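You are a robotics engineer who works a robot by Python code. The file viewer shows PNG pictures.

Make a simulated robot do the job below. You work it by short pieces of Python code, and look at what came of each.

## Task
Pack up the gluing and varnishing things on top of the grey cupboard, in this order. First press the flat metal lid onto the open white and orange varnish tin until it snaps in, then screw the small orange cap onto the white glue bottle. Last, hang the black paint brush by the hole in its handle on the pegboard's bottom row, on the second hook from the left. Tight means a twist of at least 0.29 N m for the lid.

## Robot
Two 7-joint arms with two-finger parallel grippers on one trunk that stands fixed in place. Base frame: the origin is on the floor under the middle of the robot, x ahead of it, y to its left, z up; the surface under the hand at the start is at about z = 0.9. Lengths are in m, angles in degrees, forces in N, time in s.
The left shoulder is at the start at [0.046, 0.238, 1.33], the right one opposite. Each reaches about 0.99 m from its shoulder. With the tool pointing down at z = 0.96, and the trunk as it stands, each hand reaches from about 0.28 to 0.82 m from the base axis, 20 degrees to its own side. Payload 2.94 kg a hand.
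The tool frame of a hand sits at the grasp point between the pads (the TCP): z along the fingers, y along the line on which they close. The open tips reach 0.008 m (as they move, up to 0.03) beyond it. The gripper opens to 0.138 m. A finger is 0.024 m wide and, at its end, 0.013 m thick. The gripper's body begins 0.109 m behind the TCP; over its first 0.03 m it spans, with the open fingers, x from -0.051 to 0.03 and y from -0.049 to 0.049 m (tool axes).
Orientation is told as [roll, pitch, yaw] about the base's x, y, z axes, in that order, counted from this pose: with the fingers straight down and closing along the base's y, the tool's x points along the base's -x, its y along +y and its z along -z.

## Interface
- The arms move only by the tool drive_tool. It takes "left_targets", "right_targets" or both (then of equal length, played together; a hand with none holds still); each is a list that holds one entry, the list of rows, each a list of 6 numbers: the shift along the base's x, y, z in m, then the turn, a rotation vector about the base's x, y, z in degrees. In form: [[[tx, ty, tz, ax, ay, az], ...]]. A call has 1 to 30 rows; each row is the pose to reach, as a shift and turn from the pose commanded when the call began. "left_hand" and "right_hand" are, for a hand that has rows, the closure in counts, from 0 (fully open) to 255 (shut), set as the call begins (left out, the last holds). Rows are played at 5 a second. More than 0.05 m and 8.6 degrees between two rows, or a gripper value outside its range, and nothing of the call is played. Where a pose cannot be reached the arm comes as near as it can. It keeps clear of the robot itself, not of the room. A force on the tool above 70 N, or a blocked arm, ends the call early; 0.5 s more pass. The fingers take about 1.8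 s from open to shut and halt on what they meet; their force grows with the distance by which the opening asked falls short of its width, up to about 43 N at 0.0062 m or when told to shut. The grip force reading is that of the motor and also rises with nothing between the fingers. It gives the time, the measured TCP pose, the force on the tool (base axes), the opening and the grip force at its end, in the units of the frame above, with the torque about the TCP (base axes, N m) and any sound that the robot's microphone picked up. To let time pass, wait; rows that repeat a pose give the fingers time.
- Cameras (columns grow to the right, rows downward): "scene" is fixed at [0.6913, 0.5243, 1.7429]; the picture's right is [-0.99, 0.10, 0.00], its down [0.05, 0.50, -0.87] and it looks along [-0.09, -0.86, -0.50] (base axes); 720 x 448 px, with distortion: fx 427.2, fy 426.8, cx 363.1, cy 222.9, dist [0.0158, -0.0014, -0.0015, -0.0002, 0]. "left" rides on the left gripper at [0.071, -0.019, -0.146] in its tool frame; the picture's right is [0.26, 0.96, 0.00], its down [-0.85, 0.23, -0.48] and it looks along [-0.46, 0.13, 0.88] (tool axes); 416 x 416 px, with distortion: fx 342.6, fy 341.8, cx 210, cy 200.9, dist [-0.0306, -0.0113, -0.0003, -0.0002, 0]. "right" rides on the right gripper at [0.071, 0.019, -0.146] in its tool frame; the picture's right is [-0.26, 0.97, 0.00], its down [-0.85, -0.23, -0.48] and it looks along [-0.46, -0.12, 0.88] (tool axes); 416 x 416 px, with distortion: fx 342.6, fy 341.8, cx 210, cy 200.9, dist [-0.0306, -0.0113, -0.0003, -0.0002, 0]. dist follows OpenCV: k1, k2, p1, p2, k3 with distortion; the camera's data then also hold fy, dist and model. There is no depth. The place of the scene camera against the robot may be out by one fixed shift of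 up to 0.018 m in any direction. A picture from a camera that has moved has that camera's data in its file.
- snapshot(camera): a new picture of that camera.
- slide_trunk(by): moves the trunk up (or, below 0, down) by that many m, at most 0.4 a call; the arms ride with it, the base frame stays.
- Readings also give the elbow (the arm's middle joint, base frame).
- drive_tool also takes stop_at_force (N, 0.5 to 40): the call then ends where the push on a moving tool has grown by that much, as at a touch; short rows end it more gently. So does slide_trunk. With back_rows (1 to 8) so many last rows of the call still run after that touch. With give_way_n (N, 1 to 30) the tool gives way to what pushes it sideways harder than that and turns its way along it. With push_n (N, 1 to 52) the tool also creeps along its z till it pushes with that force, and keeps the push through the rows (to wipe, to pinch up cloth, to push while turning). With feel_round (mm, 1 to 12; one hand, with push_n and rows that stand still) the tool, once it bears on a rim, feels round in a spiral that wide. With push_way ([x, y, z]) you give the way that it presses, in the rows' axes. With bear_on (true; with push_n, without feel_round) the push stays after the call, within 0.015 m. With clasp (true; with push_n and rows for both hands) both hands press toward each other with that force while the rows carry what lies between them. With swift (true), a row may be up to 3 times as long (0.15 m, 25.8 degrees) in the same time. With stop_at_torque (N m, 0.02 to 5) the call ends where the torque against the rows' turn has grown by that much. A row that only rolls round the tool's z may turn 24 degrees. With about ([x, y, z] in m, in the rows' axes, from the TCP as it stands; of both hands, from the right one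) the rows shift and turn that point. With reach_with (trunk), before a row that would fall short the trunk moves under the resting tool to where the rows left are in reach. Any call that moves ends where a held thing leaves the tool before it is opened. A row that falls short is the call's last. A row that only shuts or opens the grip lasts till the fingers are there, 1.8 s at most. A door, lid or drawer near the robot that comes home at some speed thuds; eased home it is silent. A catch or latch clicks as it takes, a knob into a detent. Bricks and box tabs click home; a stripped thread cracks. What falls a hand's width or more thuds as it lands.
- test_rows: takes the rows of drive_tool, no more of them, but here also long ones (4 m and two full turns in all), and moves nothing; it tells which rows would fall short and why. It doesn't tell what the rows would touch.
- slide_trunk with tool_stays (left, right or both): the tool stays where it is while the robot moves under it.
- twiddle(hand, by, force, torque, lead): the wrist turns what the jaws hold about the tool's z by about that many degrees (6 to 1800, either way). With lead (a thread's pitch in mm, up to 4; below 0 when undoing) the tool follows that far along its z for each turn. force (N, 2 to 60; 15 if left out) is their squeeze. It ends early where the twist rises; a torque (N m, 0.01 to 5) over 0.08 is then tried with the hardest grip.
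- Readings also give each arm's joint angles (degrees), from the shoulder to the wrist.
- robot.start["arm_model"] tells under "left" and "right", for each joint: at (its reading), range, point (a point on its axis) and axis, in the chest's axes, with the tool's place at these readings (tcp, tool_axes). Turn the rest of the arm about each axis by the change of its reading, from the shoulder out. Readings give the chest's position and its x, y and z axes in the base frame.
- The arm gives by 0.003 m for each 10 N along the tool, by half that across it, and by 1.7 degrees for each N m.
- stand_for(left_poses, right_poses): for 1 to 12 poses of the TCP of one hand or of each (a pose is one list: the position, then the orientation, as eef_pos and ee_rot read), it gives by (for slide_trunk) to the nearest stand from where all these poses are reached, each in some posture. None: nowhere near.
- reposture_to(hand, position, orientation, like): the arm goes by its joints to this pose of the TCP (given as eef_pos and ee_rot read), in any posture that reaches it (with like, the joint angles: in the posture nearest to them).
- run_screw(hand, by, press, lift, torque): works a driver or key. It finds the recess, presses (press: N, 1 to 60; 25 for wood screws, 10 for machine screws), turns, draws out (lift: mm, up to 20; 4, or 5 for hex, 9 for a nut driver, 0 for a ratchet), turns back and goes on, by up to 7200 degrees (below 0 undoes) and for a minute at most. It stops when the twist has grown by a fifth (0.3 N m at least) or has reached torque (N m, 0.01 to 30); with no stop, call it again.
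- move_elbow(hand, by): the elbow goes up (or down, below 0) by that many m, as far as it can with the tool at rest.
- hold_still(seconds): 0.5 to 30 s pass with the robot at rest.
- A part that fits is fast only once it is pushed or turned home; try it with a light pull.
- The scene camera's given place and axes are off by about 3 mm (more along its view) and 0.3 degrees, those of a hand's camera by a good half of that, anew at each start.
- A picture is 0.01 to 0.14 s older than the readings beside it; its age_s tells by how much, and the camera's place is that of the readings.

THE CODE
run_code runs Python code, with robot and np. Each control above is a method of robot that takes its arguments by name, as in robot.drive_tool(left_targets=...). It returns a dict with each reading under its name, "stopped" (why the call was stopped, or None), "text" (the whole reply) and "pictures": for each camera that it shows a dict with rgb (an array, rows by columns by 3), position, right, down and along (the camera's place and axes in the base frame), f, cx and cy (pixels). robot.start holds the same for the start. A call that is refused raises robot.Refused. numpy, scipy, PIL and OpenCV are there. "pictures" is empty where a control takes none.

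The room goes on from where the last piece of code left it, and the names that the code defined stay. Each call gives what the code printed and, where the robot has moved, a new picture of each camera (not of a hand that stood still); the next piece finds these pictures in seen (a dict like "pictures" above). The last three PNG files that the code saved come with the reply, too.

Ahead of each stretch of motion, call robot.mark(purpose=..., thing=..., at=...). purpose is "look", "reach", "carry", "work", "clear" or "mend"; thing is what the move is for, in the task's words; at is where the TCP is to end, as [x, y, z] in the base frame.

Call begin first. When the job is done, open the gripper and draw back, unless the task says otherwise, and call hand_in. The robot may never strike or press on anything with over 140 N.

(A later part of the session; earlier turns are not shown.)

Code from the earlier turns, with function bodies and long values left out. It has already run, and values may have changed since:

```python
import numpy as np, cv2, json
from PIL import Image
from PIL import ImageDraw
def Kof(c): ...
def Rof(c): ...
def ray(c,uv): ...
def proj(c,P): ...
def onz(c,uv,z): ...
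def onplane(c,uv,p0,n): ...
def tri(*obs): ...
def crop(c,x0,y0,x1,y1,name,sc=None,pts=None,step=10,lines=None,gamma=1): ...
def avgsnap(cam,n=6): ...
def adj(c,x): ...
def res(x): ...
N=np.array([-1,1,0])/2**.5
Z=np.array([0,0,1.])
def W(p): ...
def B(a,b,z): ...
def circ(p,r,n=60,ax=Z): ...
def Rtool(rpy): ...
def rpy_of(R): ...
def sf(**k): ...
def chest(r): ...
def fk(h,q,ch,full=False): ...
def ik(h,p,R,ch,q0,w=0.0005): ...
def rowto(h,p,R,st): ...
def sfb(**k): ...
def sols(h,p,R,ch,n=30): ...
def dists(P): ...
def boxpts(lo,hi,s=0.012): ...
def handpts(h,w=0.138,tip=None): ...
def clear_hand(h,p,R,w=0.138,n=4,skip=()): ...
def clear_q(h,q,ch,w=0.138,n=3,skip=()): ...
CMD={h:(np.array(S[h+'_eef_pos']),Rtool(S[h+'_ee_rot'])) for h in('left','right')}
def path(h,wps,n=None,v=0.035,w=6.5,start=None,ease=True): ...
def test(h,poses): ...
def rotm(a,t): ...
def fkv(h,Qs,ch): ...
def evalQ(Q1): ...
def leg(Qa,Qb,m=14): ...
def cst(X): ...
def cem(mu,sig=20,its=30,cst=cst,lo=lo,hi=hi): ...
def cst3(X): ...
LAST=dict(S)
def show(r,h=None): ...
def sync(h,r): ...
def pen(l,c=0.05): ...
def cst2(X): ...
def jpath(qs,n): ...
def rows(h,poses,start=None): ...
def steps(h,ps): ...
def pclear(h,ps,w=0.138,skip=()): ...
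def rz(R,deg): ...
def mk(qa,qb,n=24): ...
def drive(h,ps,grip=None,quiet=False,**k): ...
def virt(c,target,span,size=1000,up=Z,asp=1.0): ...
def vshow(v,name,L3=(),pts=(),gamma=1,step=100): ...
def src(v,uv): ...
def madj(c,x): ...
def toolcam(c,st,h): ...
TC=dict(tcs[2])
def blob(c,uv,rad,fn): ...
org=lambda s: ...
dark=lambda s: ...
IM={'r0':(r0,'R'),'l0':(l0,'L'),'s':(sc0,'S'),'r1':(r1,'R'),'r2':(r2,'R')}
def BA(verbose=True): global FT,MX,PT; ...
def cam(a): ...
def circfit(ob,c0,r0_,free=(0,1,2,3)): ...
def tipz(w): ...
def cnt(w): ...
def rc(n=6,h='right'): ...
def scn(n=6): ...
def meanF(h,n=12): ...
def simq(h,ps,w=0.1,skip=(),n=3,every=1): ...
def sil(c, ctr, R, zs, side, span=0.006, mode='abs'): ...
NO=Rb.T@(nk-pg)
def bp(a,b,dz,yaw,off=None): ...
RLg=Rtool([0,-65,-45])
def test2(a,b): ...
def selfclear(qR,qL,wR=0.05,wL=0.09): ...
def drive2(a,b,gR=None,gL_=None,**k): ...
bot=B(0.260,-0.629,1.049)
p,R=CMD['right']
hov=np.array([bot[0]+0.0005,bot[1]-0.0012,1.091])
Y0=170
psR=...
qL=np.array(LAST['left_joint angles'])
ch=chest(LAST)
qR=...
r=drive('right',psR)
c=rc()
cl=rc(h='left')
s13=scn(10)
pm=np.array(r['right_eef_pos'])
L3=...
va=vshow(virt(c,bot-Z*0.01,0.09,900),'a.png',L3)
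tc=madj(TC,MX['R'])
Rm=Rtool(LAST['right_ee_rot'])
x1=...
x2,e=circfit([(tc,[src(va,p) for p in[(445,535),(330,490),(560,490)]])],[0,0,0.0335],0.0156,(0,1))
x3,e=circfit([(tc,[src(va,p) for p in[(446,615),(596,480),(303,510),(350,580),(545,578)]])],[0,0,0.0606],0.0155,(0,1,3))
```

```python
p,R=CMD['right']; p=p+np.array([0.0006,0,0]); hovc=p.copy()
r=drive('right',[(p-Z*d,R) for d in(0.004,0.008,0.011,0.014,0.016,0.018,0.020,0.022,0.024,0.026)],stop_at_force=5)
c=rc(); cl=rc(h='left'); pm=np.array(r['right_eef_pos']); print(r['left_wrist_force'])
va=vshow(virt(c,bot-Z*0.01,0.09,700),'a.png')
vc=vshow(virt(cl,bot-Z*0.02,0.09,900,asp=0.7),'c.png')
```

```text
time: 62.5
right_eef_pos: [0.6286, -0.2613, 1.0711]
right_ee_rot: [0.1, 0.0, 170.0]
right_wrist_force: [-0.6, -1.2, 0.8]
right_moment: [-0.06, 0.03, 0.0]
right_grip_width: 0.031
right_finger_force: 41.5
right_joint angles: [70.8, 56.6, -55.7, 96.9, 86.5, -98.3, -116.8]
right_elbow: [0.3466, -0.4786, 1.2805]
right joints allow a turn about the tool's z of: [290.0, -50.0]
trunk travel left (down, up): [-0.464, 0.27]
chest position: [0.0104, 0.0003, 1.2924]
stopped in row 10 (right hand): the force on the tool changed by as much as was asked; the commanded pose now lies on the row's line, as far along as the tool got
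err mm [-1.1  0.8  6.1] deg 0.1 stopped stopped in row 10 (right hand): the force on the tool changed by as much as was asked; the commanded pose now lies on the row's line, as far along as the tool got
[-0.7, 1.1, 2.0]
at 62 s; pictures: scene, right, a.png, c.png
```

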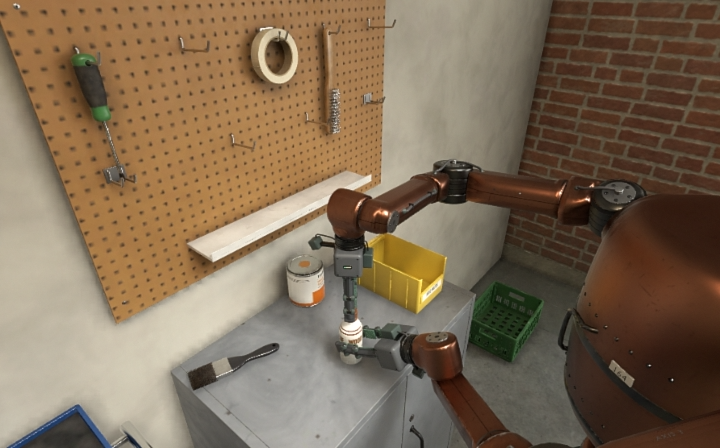

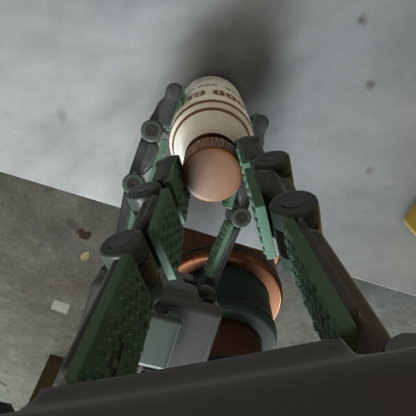

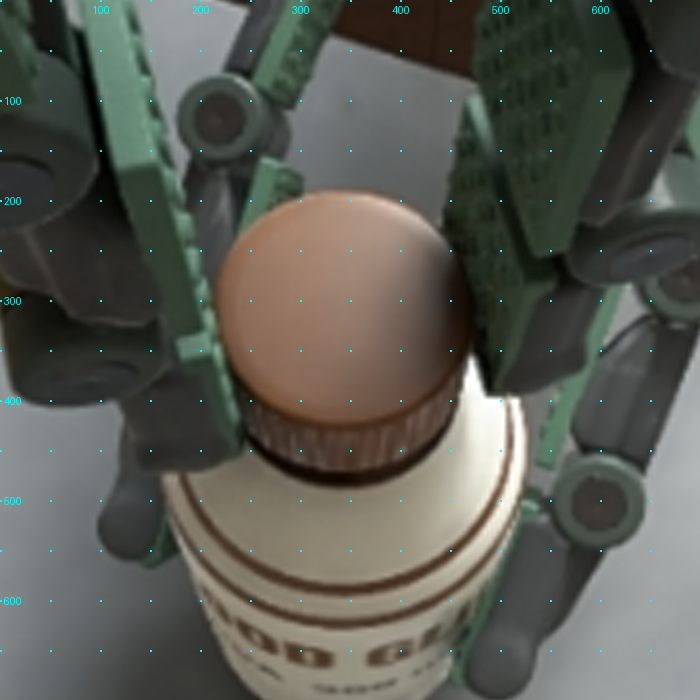

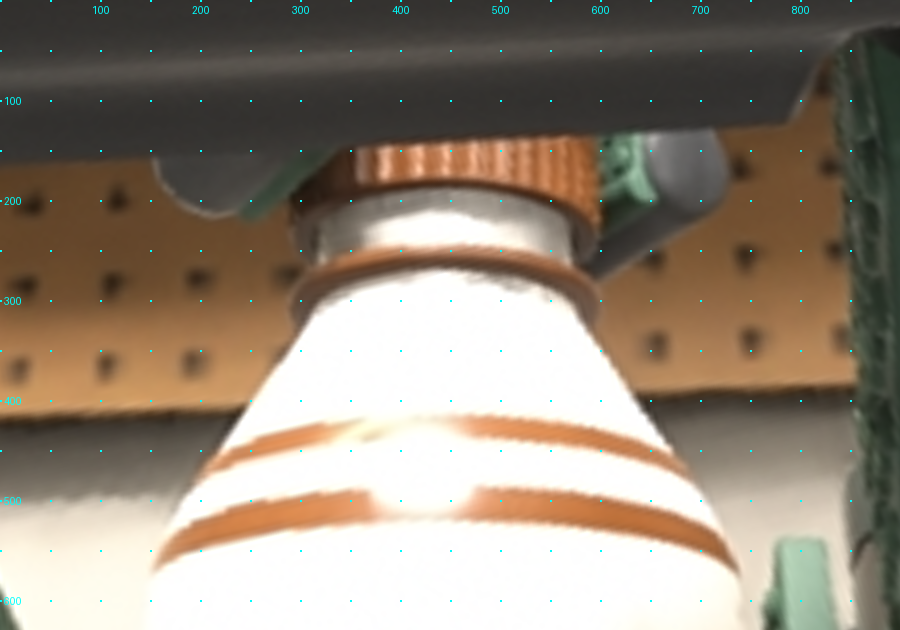

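```python
def turn(angs,grip=None,**k):
    kw={'right_hand':grip} if grip is not None else {}
    r=robot.drive_tool(right_targets=[[[0,0,0,0,0,-float(a)] for a in angs]],**kw,**k); show(r); sync('right',r); return r
robot.mark(purpose='work',thing='small orange cap',at=[0.6286,-0.2615,1.067])
angs=np.cumsum([6,12]+[16]*11+[12]*3+[10]*4+[6]); print(angs[-1])
r=turn(angs,grip=202,push_n=5,stop_at_torque=0.2)
c=rc(); cl=rc(h='left')
va=vshow(virt(c,bot-Z*0.01,0.09,700),'a.png')
vc=vshow(virt(cl,bot-Z*0.02,0.09,900,asp=0.7),'c.png')
```

```text
276
time: 67.0
left_eef_pos: [0.6222, -0.2545, 0.966]
left_ee_rot: [0.2, -64.8, -44.8]
left_wrist_force: [-0.1, 1.4, 1.0]
left_moment: [-0.01, 0.05, 0.33]
left_grip_width: 0.0538
left_finger_force: 40.9
left_joint angles: [71.2, 16.3, -95.3, 84.4, -7.9, -39.1, 97.1]
left_elbow: [0.3987, 0.2439, 1.1653]
right_eef_pos: [0.6293, -0.2613, 1.0686]
right_ee_rot: [0.0, 0.1, -87.0]
right_wrist_force: [-0.5, -0.4, 0.5]
right_moment: [0.0, -0.06, -0.27]
right_grip_width: 0.031
right_finger_force: 14.4
right_joint angles: [63.1, 50.7, -42.9, 96.3, 78.6, -107.1, 138.9]
right_elbow: [0.349, -0.4578, 1.2297]
right joints allow a turn about the tool's z of: [30.0, -310.0]
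trunk travel left (down, up): [-0.464, 0.271]
chest position: [0.0105, 0.0002, 1.2925]
stopped in row 21 (right hand): the torque grew by the amount asked; the commanded pose is now the measured one
at 67 s; pictures: scene, right, a.png, c.png
```

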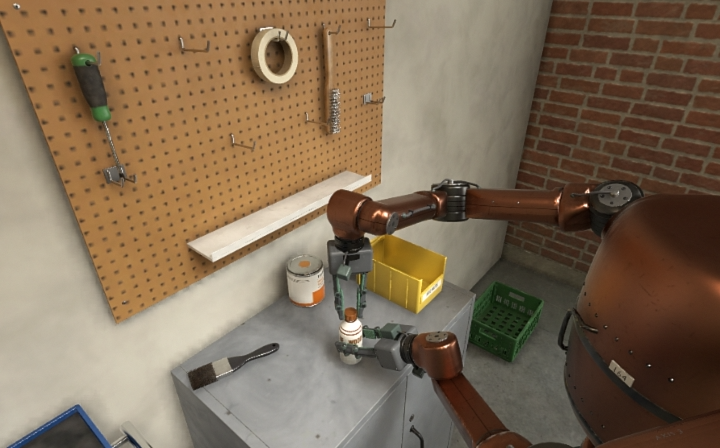

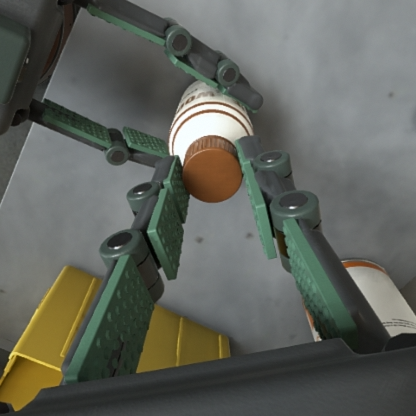

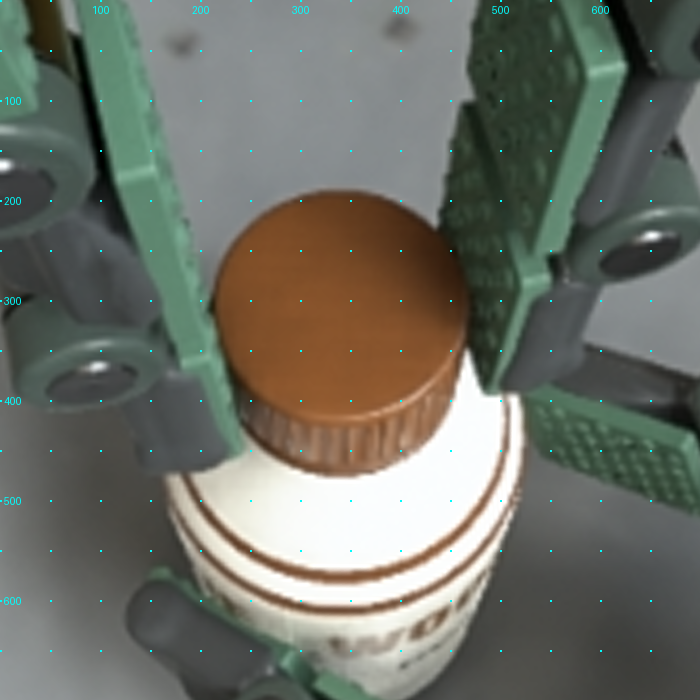

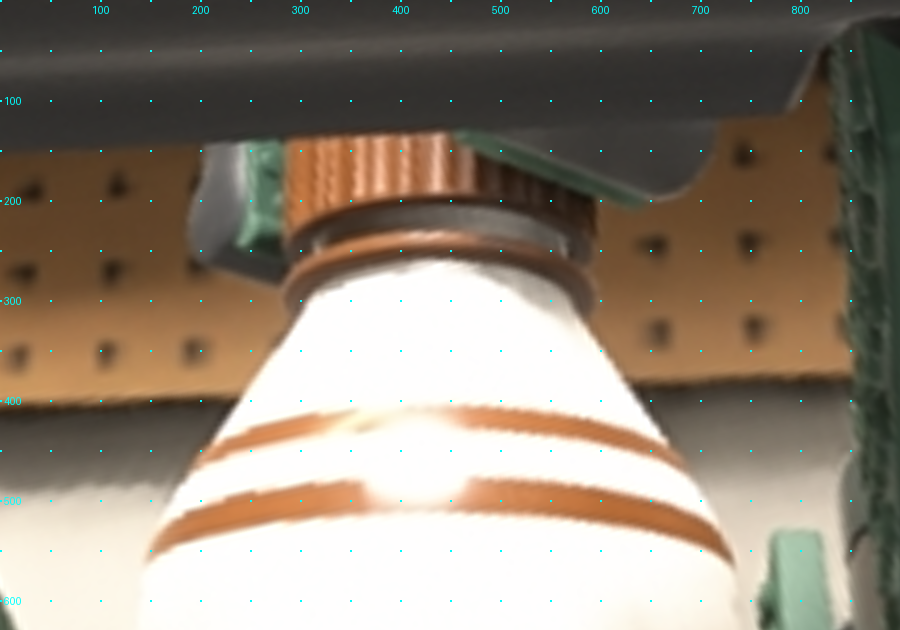

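```python
def turnq(angs,grip=None,**k):
    kw={'right_hand':grip} if grip is not None else {}
    r=robot.drive_tool(right_targets=[[[0,0,0,0,0,-float(a)] for a in angs]],**kw,**k); LAST.update({k:v for k,v in r.items() if k!='pictures'}); sync('right',r)
    print(r['time'],r['right_ee_rot'],r['left_ee_rot'],'M',r['right_moment'],r['left_moment'],'F',r['right_wrist_force'],r['right_finger_force'],r['right_joint angles'][-1],r.get('heard'),r['stopped']); return r
rA=c; lA=cl
r=turnq([1.5,3,4.5])
c=rc(); cl=rc(h='left')
def pair(a,b,box,name,sc=8):
    x0,y0,x1,y1=box; Image.fromarray(np.vstack([a['rgb'][y0:y1,x0:x1],b['rgb'][y0:y1,x0:x1]])).resize(((x1-x0)*sc,2*(y1-y0)*sc),Image.BICUBIC).save(name)
pair(rA,c,(170,125,260,165),'a.png',12); pair(lA,cl,(130,200,280,355),'b.png',4)
```

```text
68.2 [-0.1, -0.1, -90.2] [0.0, -64.7, -45.9] M [-0.02, -0.05, 0.27] [-0.01, 0.01, -0.24] F [-1.0, -0.7, -0.7] 14.2 143.0 None None
at 68 s; pictures: scene, right, a.png, b.png
```

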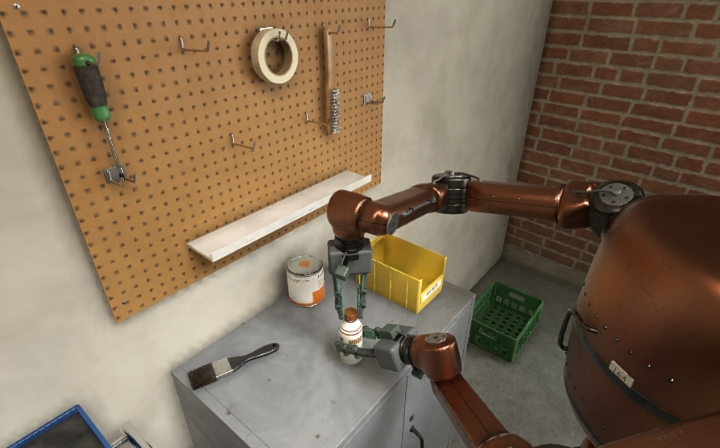

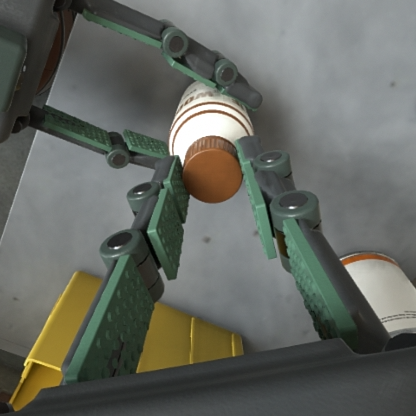

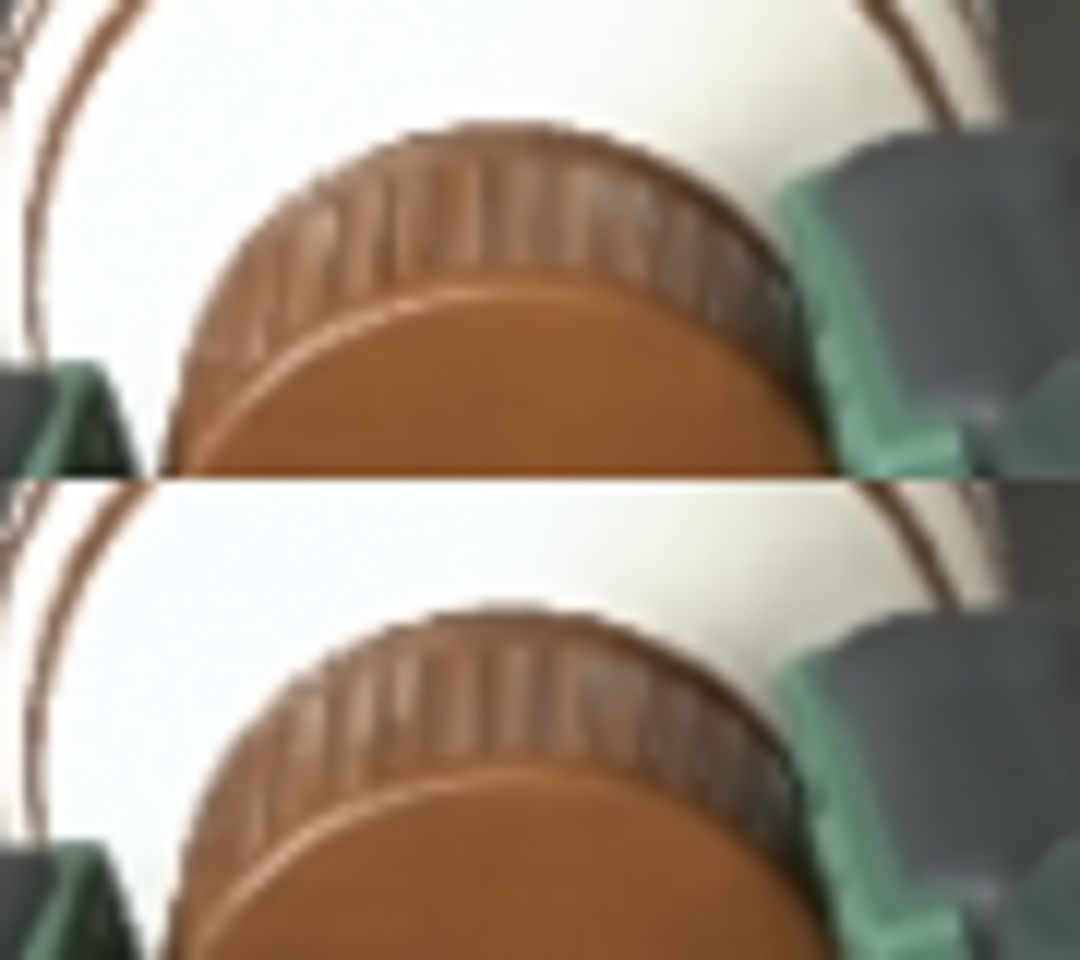

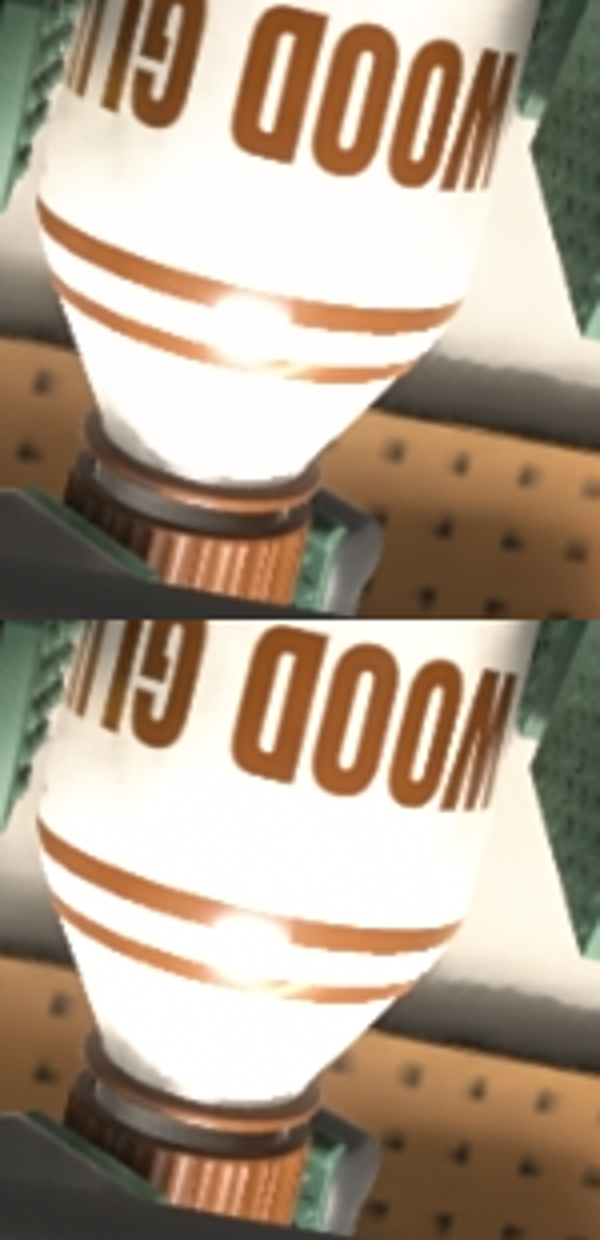

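```python
rA=c;lA=cl
r=turnq([0.3,1,2,3,4],grip=208)
c=rc(); cl=rc(h='left')
pair(lA,cl,(130,290,230,355),'b.png',8)
```

```text
69.5 [0.0, 0.0, -94.3] [0.1, -64.6, -46.1] M [0.0, 0.04, 0.37] [0.03, 0.02, -0.33] F [-1.9, 0.5, 0.8] 32.7 147.2 None None
at 69 s; pictures: scene, right, b.png
```

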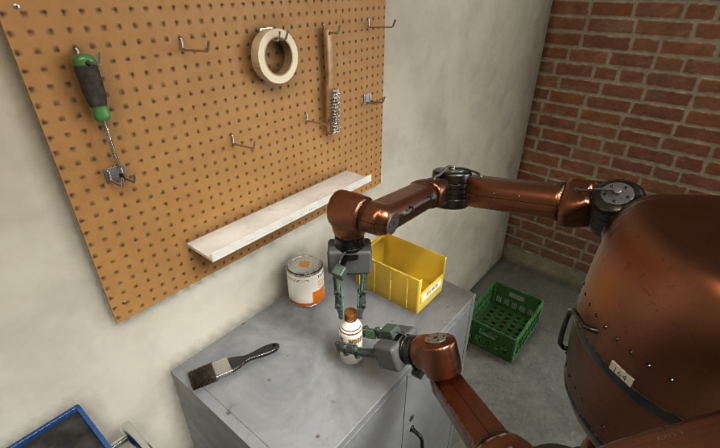

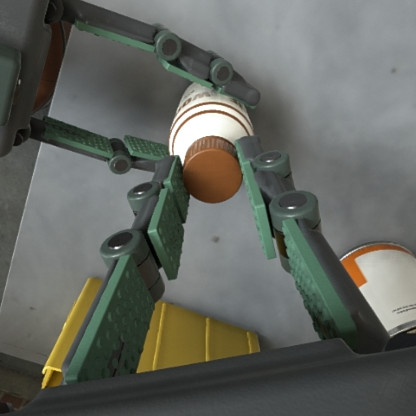

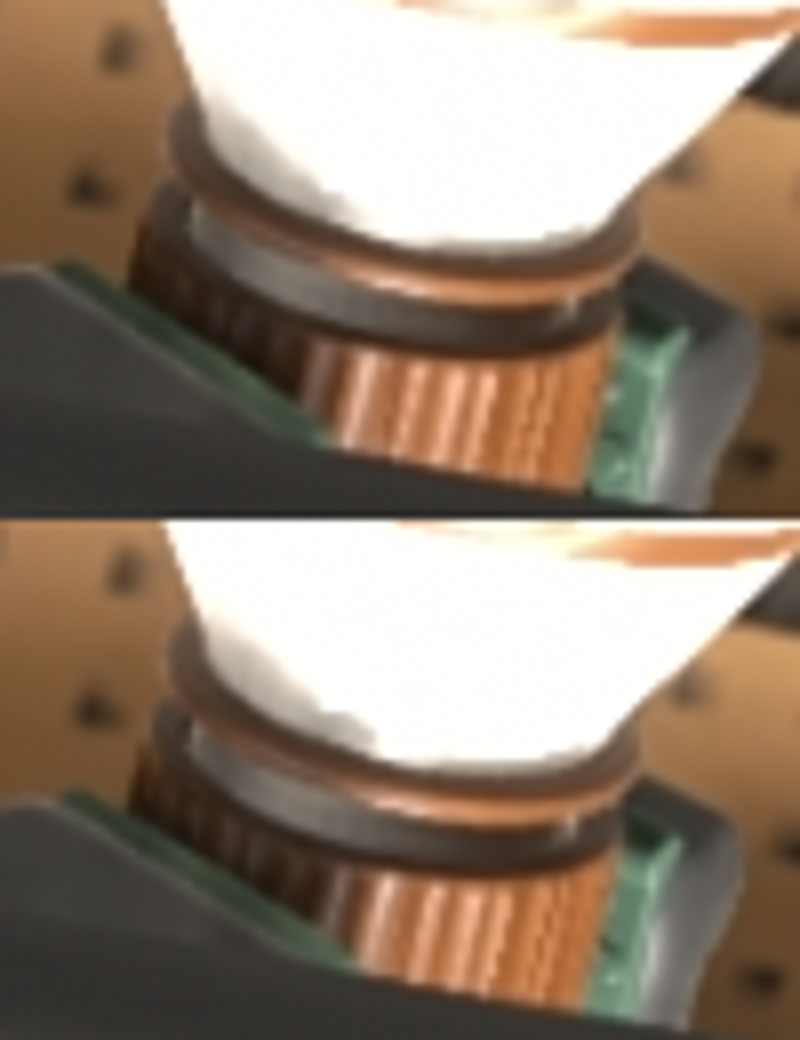

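```python
lA=cl
r=turnq([1.3,2.6,4])
cl=rc(h='left'); ltight=cl
pair(lA,cl,(130,290,230,355),'b.png',8)
vshow(virt(scn(10),bot-Z*0.02,0.12,700),'a.png');
```

```text
70.3 [-0.1, -0.1, -98.4] [-0.1, -64.7, -46.0] M [-0.09, 0.01, 0.48] [-0.03, 0.04, -0.45] F [-1.4, -1.3, 0.7] 32.5 151.3 None None
at 70 s; pictures: scene, right, b.png, a.png
```

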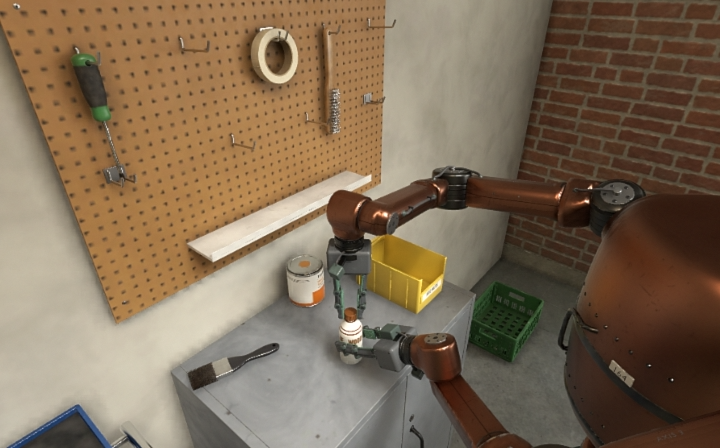

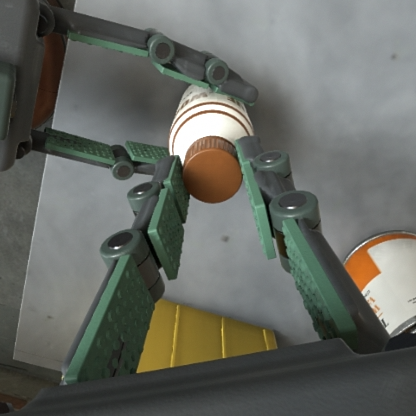

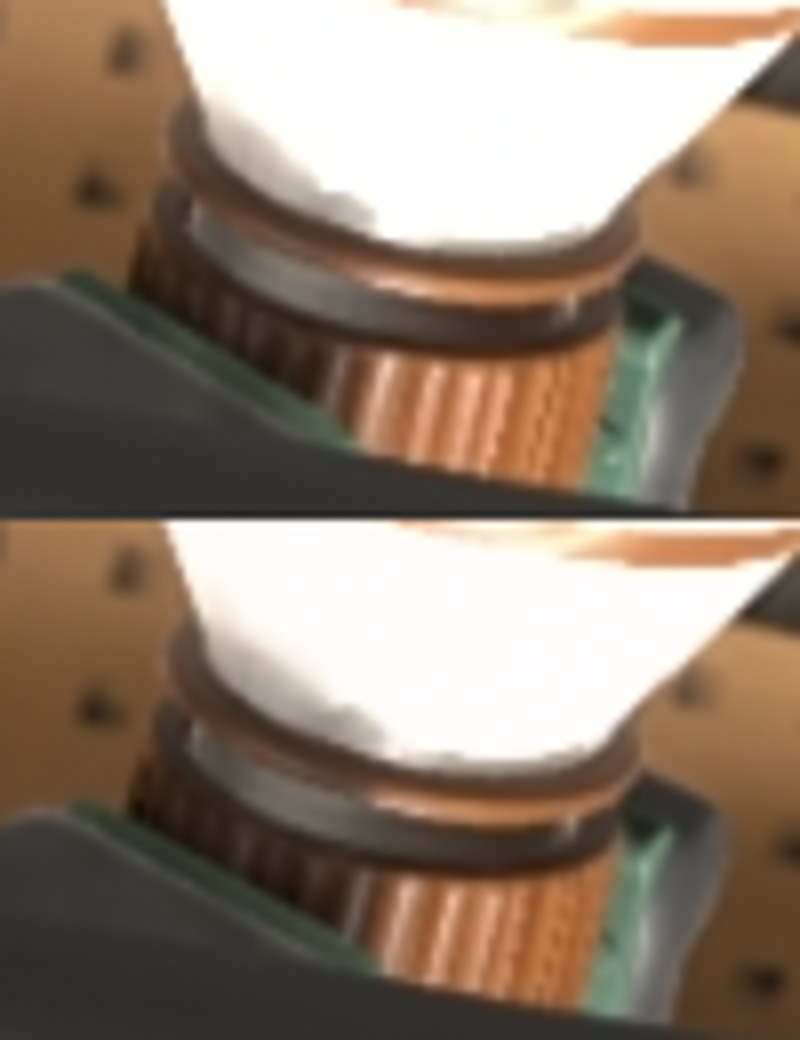

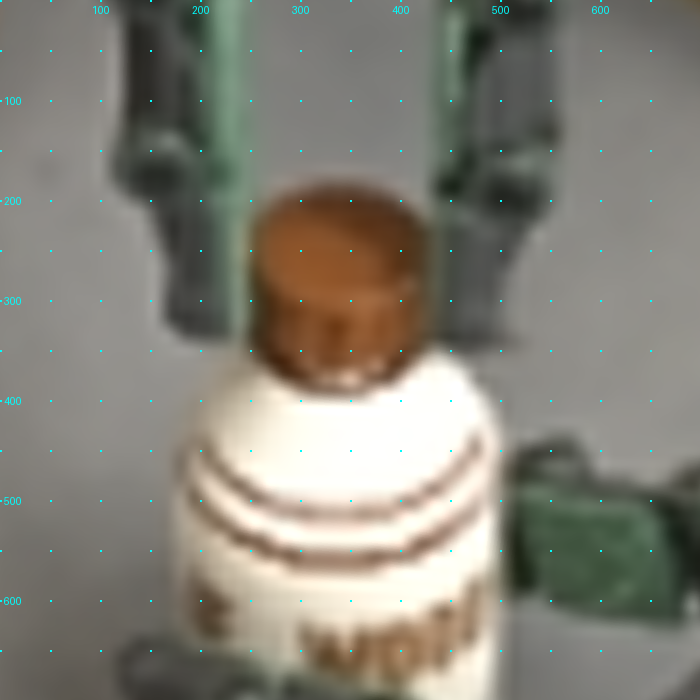

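```python
capc=np.array([0.6293,-0.2615,1.0365]); COc=np.array([0.0118,0,0.0296])
pR,RR=CMD['right']; RR=Rtool([0,0,-99.2]); CMD['right']=(np.array([0.6298,-0.262,1.0682]),RR); pR=CMD['right'][0]
Rg=Rtool([0,-52,-5]); pg=capc-Rg@COc-np.array([-0.0012,0.0005,0.0003])
ctr=np.array([0.6298,-0.262,1.05])
def about_(R,dz=0): return (ctr+Z*dz-R[:,2]*0.0175,R)
psR=[(pR,RR)]*2+path('right',[about_(Rtool([0,-12,-50]),0.002),(pg,Rg)],n=17,w=8)
pLn=CMD['left'][0]; RLe=Rtool([0,-86,-45]); endL=B(0.335,-0.47,1.03)
psL=[CMD['left']]*4+path('left',[(pLn-RLg[:,2]*0.065,Rtool([0,-70,-45])),(endL,RLe)],n=11); psL+=[psL[-1]]*4
print(steps('right',psR),steps('left',psL),test2(psR,psL))
qR=np.array(LAST['right_joint angles']);qL=np.array(LAST['left_joint angles']);ch=chest(LAST)
for i,(a,b) in enumerate(zip(psR,psL)):
    qR,e,_=ik('right',a[0],a[1],ch,qR); qL,e2,_=ik('left',b[0],b[1],ch,qL)
    print(i,qR.round(0),qL.round(0),selfclear(qR,qL),clear_q('right',qR,ch,0.05,1,('neck','bottle')),clear_q('right',qR,ch,0.05,1),clear_q('left',qL,ch,0.084,2))
```

```text
{'n': 19, 'len': np.float64(0.018), 'rot': 110, 'maxd': np.float64(0.002), 'maxw': np.float64(7.1)} {'n': 19, 'len': np.float64(0.192), 'rot': 21, 'maxd': np.float64(0.022), 'maxw': np.float64(2.6)} every row is in reach
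0 [  68.   55.  -52.   96.   84. -101.  152.] [ 71.  16. -95.  83.  -9. -38.  97.] 0.052 [(0.125, 'body', 'shelf')] [(0.008, 'fing', 'neck')] [(0.014, 'fing', 'bottle'), (0.026, 'fing', 'neck')]
1 [  68.   55.  -52.   96.   84. -101.  152.] [ 71.  16. -95.  83.  -9. -38.  97.] 0.052 [(0.125, 'body', 'shelf')] [(0.008, 'fing', 'neck')] [(0.014, 'fing', 'bottle'), (0.026, 'fing', 'neck')]
2 [  68.   55.  -52.   97.   83. -101.  149.] [ 71.  16. -95.  83.  -9. -38.  97.] 0.052 [(0.127, 'body', 'shelf')] [(0.008, 'fing', 'neck')] [(0.014, 'fing', 'bottle'), (0.026, 'fing', 'neck')]
3 [  69.   55.  -53.   97.   83. -101.  145.] [ 71.  16. -95.  83.  -9. -38.  97.] 0.053 [(0.132, 'body', 'shelf')] [(0.008, 'fing', 'neck')] [(0.014, 'fing', 'bottle'), (0.026, 'fing', 'neck')]
4 [  69.   55.  -54.   98.   81. -101.  139.] [ 70.  17. -95.  85. -10. -39.  98.] 0.062 [(0.136, 'fing', 'cup')] [(0.008, 'fing', 'neck')] [(0.012, 'fing', 'bottle'), (0.024, 'fing', 'neck')]
5 [  70.   55.  -55.   99.   80. -101.  133.] [ 69.  19. -95.  89. -12. -42.  98.] 0.062 [(0.136, 'fing', 'cup')] [(0.008, 'fing', 'neck')] [(0.01, 'fing', 'bottle'), (0.022, 'fing', 'neck')]
6 [  70.   55.  -56.  101.   79. -101.  127.] [ 68.  21. -94.  94. -15. -44.  99.] 0.062 [(0.136, 'fing', 'cup')] [(0.008, 'fing', 'neck')] [(0.016, 'fing', 'bottle'), (0.028, 'fing', 'neck')]
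7 [  70.   55.  -57.  102.   78. -101.  121.] [ 67.  24. -94.  97. -18. -45.  99.] 0.062 [(0.136, 'fing', 'cup')] [(0.008, 'fing', 'neck')] [(0.03, 'fing', 'bottle'), (0.042, 'fing', 'neck')]
8 [  70.   56.  -58.  104.   76. -100.  115.] [ 64.  26. -93.  99. -23. -44. 101.] 0.067 [(0.136, 'fing', 'cup')] [(0.008, 'fing', 'neck')] [(0.035, 'fing', 'bottle'), (0.047, 'fing', 'neck')]
9 [  70.   56.  -59.  106.   75. -100.  110.] [ 62.  28. -92. 100. -28. -44. 102.] 0.079 [(0.136, 'fing', 'cup')] [(0.009, 'fing', 'neck')] [(0.045, 'fing', 'bottle'), (0.056, 'fing', 'neck')]
10 [ 69.  58. -60. 111.  69. -97. 108.] [ 60.  31. -90. 102. -34. -43. 104.] 0.093 [(0.135, 'fing', 'cup')] [(0.008, 'fing', 'neck')] [(0.058, 'fing', 'bottle'), (0.068, 'fing', 'neck')]
11 [ 68.  60. -62. 115.  64. -95. 106.] [ 57.  34. -89. 103. -39. -41. 107.] 0.103 [(0.133, 'fing', 'cup')] [(0.008, 'fing', 'neck')] [(0.073, 'fing', 'bottle'), (0.083, 'fing', 'neck')]
12 [ 67.  62. -63. 119.  57. -93. 104.] [ 55.  36. -87. 104. -45. -40. 110.] 0.103 [(0.132, 'fing', 'cup')] [(0.008, 'fing', 'neck')] [(0.09, 'fing', 'bottle'), (0.099, 'fing', 'neck')]
13 [ 65.  63. -65. 123.  51. -90. 102.] [ 52.  39. -85. 104. -51. -38. 113.] 0.091 [(0.132, 'fing', 'cup')] [(0.008, 'fing', 'neck')] [(0.103, 'fing', 'bottle'), (0.112, 'fing', 'cup')]
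14 [ 63.  65. -67. 127.  43. -87. 100.] [ 51.  40. -84. 104. -54. -37. 115.] 0.088 [(0.132, 'fing', 'cup')] [(0.009, 'fing', 'neck')] [(0.11, 'fing', 'bottle'), (0.114, 'fing', 'cup')]
15 [ 61.  67. -68. 129.  36. -84.  98.] [ 51.  40. -84. 104. -54. -37. 115.] 0.088 [(0.132, 'fing', 'cup')] [(0.008, 'fing', 'neck')] [(0.11, 'fing', 'bottle'), (0.114, 'fing', 'cup')]
16 [ 58.  69. -70. 131.  27. -80.  96.] [ 51.  40. -84. 104. -54. -37. 115.] 0.091 [(0.133, 'fing', 'cup')] [(0.008, 'fing', 'neck')] [(0.11, 'fing', 'bottle'), (0.114, 'fing', 'cup')]
17 [ 56.  71. -72. 132.  21. -76.  94.] [ 51.  40. -84. 104. -54. -37. 115.] 0.088 [(0.134, 'fing', 'cup')] [(0.008, 'fing', 'neck')] [(0.11, 'fing', 'bottle'), (0.114, 'fing', 'cup')]
18 [ 55.  71. -72. 132.  17. -74.  93.] [ 51.  40. -84. 104. -54. -37. 115.] 0.086 [(0.131, 'body', 'ybox')] [(0.008, 'fing', 'neck')] [(0.11, 'fing', 'bottle'), (0.114, 'fing', 'cup')]
at 70 s; pictures: scene
```

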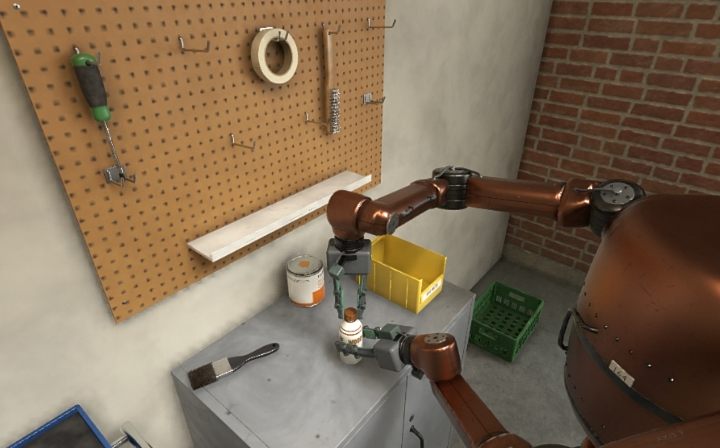

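```python
robot.mark(purpose='reach',thing='white glue bottle',at=pg.tolist())
r=drive('right',[CMD['right']],grip=cnt(0.052),quiet=True); print(r['right_grip_width'],r['right_ee_rot'],r['right_moment'])
cl=rc(h='left'); pair(ltight,cl,(130,290,230,355),'b.png',8)
assert r['right_grip_width']>0.045
CMD['right']=(CMD['right'][0],Rtool([0,0,r['right_ee_rot'][2]]))
psR=path('right',[about_(Rtool([0,-10,-48]),0.002),(pg,Rg)],n=17,w=8)
psL=[CMD['left']]*3+path('left',[(pLn-RLg[:,2]*0.065,Rtool([0,-70,-45])),(endL,RLe)],n=11); psL+=[psL[-1]]*3
r=drive2(psR,psL,gL_=cnt(0.09))
c=rc(); vshow(virt(c,bot-Z*0.01,0.12,1000,asp=0.7),'a.png',[circ(capc-Z*0.0015,0.0156)],gamma=0.8);
```

```text
err mm [-0.8  0.7  0.6] deg 0.46 stopped None
0.052 [-0.1, 0.4, -99.0] [-0.04, -0.02, -0.01]
time: 75.6
left_eef_pos: [0.5677, -0.094, 1.0308]
left_ee_rot: [0.6, -85.8, -46.1]
left_wrist_force: [0.2, 1.1, -0.6]
left_moment: [0.02, 0.0, 0.02]
left_grip_width: 0.0897
left_finger_force: 0.1
left_joint angles: [50.8, 40.2, -83.7, 104.8, -53.2, -36.3, 114.3]
left_elbow: [0.3212, 0.4242, 1.1124]
right_eef_pos: [0.6133, -0.2598, 1.0649]
right_ee_rot: [-0.1, -51.8, -4.9]
right_wrist_force: [0.5, 0.4, -0.2]
right_moment: [-0.02, 0.02, 0.01]
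right_grip_width: 0.052
right_finger_force: 0.1
right_joint angles: [53.5, 70.9, -70.2, 132.8, 17.4, -74.9, 92.0]
right_elbow: [0.2496, -0.5583, 1.2469]
left joints allow a turn about the tool's z of: [330.0, -190.0]
right joints allow a turn about the tool's z of: [170.0, -310.0]
trunk travel left (down, up): [-0.464, 0.271]
chest position: [0.0105, 0.0003, 1.2927]
right err mm [-1.2  0.8  1.2]
left err mm [-1.5  1.5  0.8]
at 76 s; pictures: scene, right, left, b.png, a.png
```

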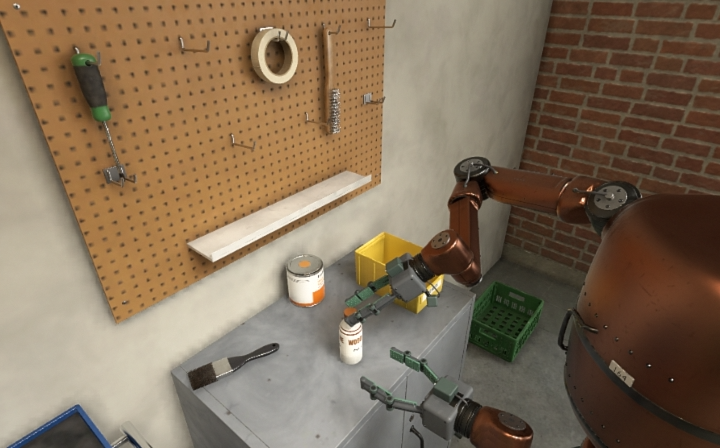

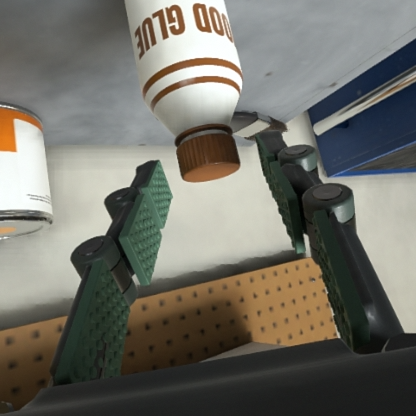

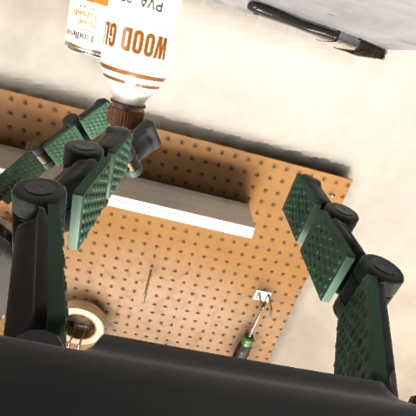

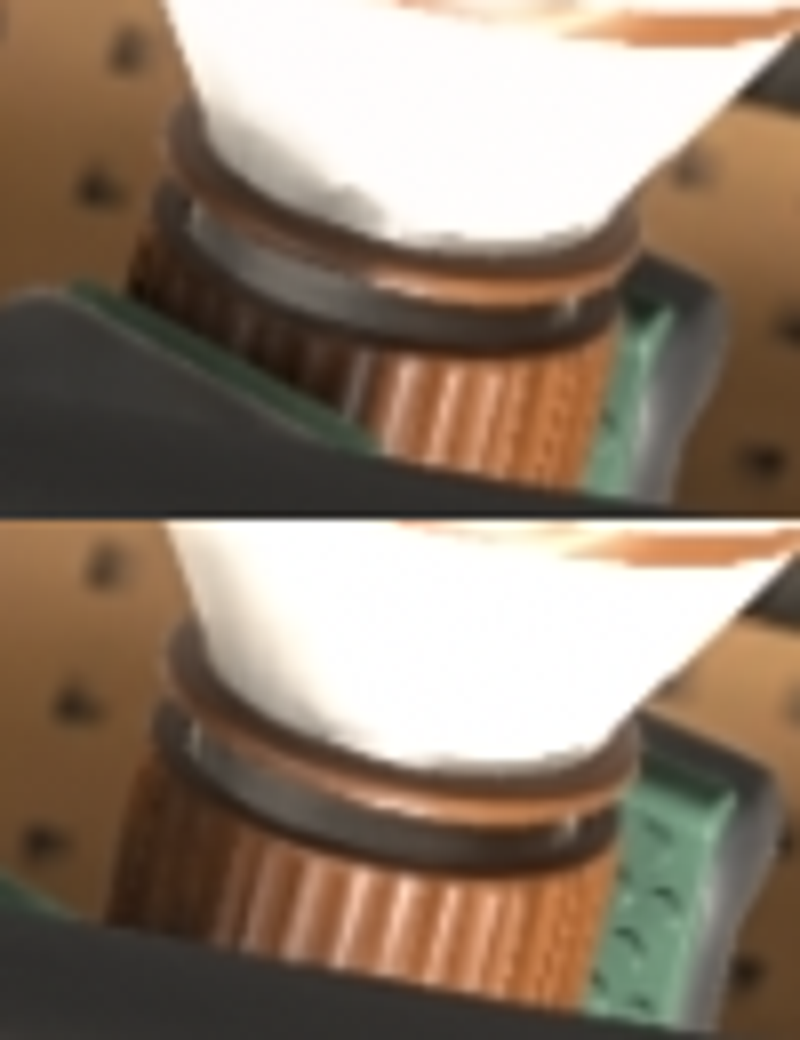

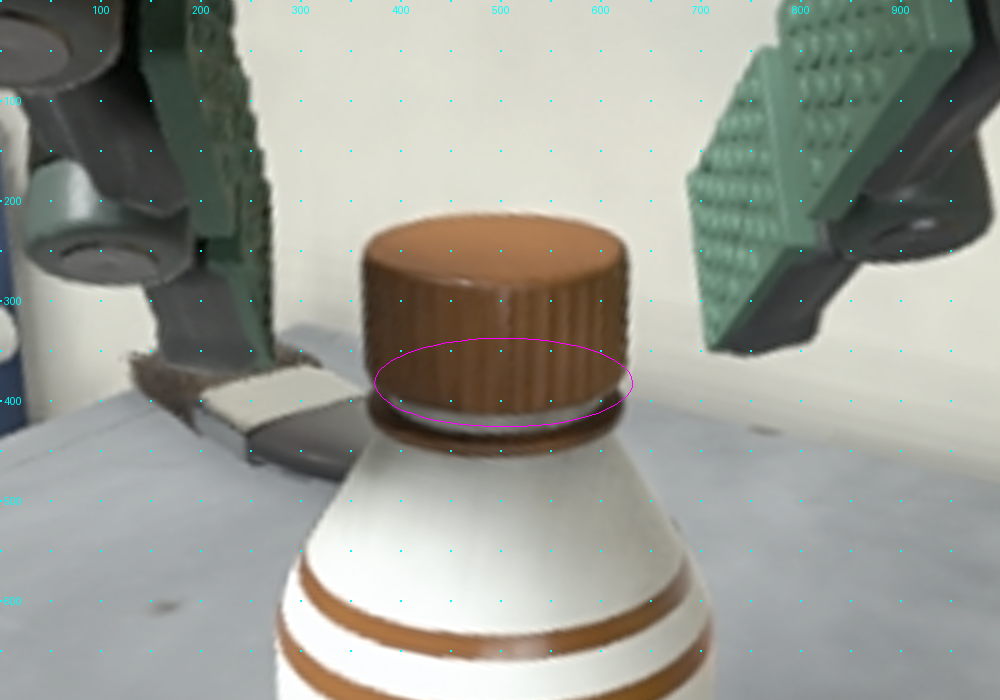

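```python
l3=avgsnap('left',10); IM['l3']=(l3,'L')
r=drive('right',[CMD['right']],grip=cnt(0.024),quiet=True); print(r['right_grip_width'],r['right_finger_force'],r['right_moment'])
assert 0.029<r['right_grip_width']<0.033
NO2=Rg.T@(B(0.26,-0.63,1.049)-CMD['right'][0]); print(NO2,NO)
wr=[bp(0.259,-0.631,0.008,-5,NO2),bp(0.235,-0.655,0.016,-10,NO2),bp(0.12,-0.77,0.018,-33,NO2),bp(0.072,-0.840,0.014,-43,NO2),bp(0.053,-0.867,0.011,-45,NO2),bp(0.032,-0.887,0.003,-45,NO2)]
psR=path('right',wr,n=20,v=0.03)
print(steps('right',psR),pclear('right',psR,0.031,('neck','bottle')),min(float(v[0]-0.028) for p,R in psR for k,v in dists((p+R@NO2-Z*0.08)[None]).items() if k in('tin','ybox')))
t=test('right',psR); print(t); assert t.startswith('every')
robot.mark(purpose='carry',thing='white glue bottle',at=bp(0.032,-0.887,0,-45,NO2)[0].tolist())
r=drive('right',psR,quiet=True); print(r['right_eef_pos'],r['right_wrist_force'])
assert not r['stopped']
p,R=CMD['right']
r=drive('right',[(p-Z*d,R) for d in(0.002,0.0035,0.0045)],stop_at_force=5)
```

```text
err mm [-0.9  0.5  1.7] deg 0.22 stopped None
0.0316 41.4 [0.01, 0.03, 0.0]
[0.0025 0.0003 0.0208] [0.0031 0.0004 0.02  ]
{'n': 20, 'len': np.float64(0.346), 'rot': 40, 'maxd': np.float64(0.022), 'maxw': np.float64(2.8)} ((0.028, 'body', 'shelf'), 19) 0.02247225240116384
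every row is in reach
err mm [-0.5 -0.   0.5] deg 0.2 stopped None
[0.6386, -0.5943, 1.0672] [-0.3, 0.0, -2.8]
time: 82.0
right_eef_pos: [0.6389, -0.5948, 1.0649]
right_ee_rot: [-0.1, -52.2, -44.7]
right_wrist_force: [-0.3, 0.4, 1.8]
right_moment: [0.08, -0.04, 0.01]
right_grip_width: 0.0316
right_finger_force: 40.6
right_joint angles: [48.1, 85.5, -65.4, 109.7, 28.3, -70.7, 102.0]
right_elbow: [0.1783, -0.5965, 1.2978]
right joints allow a turn about the tool's z of: [270.0, -290.0]
trunk travel left (down, up): [-0.464, 0.271]
chest position: [0.0104, 0.0004, 1.293]
err mm [-0.2 -0.5  2.7] deg 0.3 stopped None
at 82 s; pictures: scene, right
```

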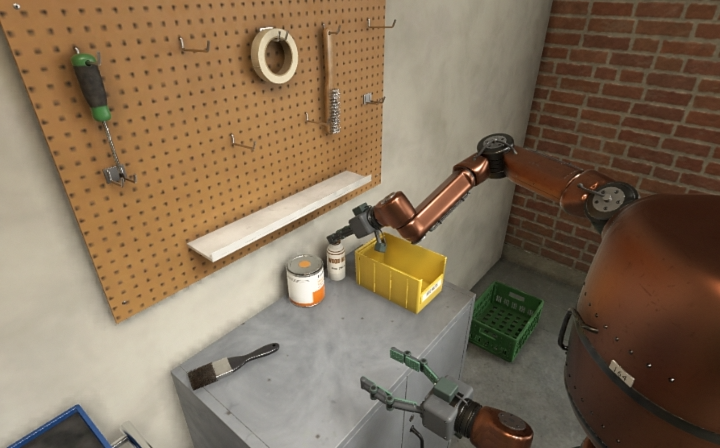

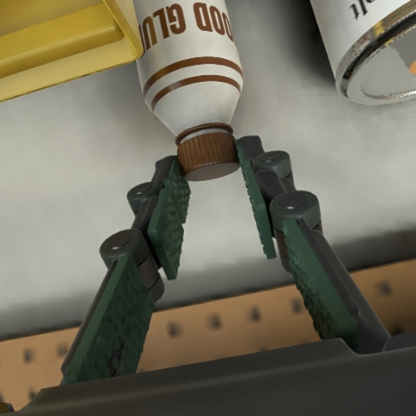

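```python
def ortho(c,o,ex,ey,xr,yr,s=4000):
    xs=np.arange(xr[0],xr[1],1/s); ys=np.arange(yr[1],yr[0],-1/s); X,Y=np.meshgrid(xs,ys)
    P=np.array(o)+X[...,None]*ex+Y[...,None]*ey; q=(P-c['position'])@Rof(c).T; x=q[...,0]/q[...,2]; y=q[...,1]/q[...,2]; k1,k2,p1,p2,k3=c['dist']; r2_=x*x+y*y; g=1+k1*r2_+k2*r2_**2
    mx=(x*g+2*p1*x*y+p2*(r2_+2*x*x))*c['f']+c['cx']; my=(y*g+p1*(r2_+2*y*y)+2*p2*x*y)*c['fy']+c['cy']
    im=Image.fromarray((255*(cv2.remap(c['rgb'],mx.astype(np.float32),my.astype(np.float32),cv2.INTER_CUBIC)/255.)**0.75).astype(np.uint8)); d=ImageDraw.Draw(im)
    for x in np.arange(np.ceil(xr[0]*100),xr[1]*100):
        d.text(((x/100-xr[0])*s-5,2),str(int(x*10)),fill=(0,255,255))
        for y in np.arange(np.ceil(yr[0]*100),yr[1]*100):
            X_,Y_=(x/100-xr[0])*s,(yr[1]-y/100)*s; d.rectangle([X_-1,Y_-1,X_,Y_],fill=(255,0,0) if y==0 or x==0 else (0,255,255))
    return im
def vst(ims,name):
    Image.fromarray(np.vstack([np.array(i) for i in ims])).save(name)
hole=np.array([0.8267,-0.3068,0.9145]); eb=np.array([np.cos(np.radians(25)),np.sin(np.radians(25)),0]); ew=np.cross(Z,eb)
s14=scn(12)
vst([ortho(c_,hole+Z*dz,eb,ew,(-0.03,0.23),(-0.035,0.035)) for c_,dz in((s14,0),(cam('r0'),0),(cam('l0'),0),(cam('r11'),-0.001))],'a.png')
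hb=PT['h2bend']
cl=madj(avgsnap('left',10),MX['L'])
vst([ortho(s14,hb,N,Z,(-0.085,0.035),(-0.02,0.03),8000),ortho(cam('r1'),hb,N,Z,(-0.085,0.035),(-0.02,0.03),8000)],'b.png')
L3=[np.array([B(-0.067,b_,z_),B(0.469,b_,z_)]) for b_,z_ in((-0.825,1.243),(-0.825,1.221),(-0.925,1.221))]
vc=vshow(virt(cl,B(0.33,-0.87,1.33),0.33,1000),'c.png',L3,[PT['h2bend'],PT['h2tip'],PT['h2hole']])
```

```text
at 82 s; pictures: a.png, b.png, c.png
```

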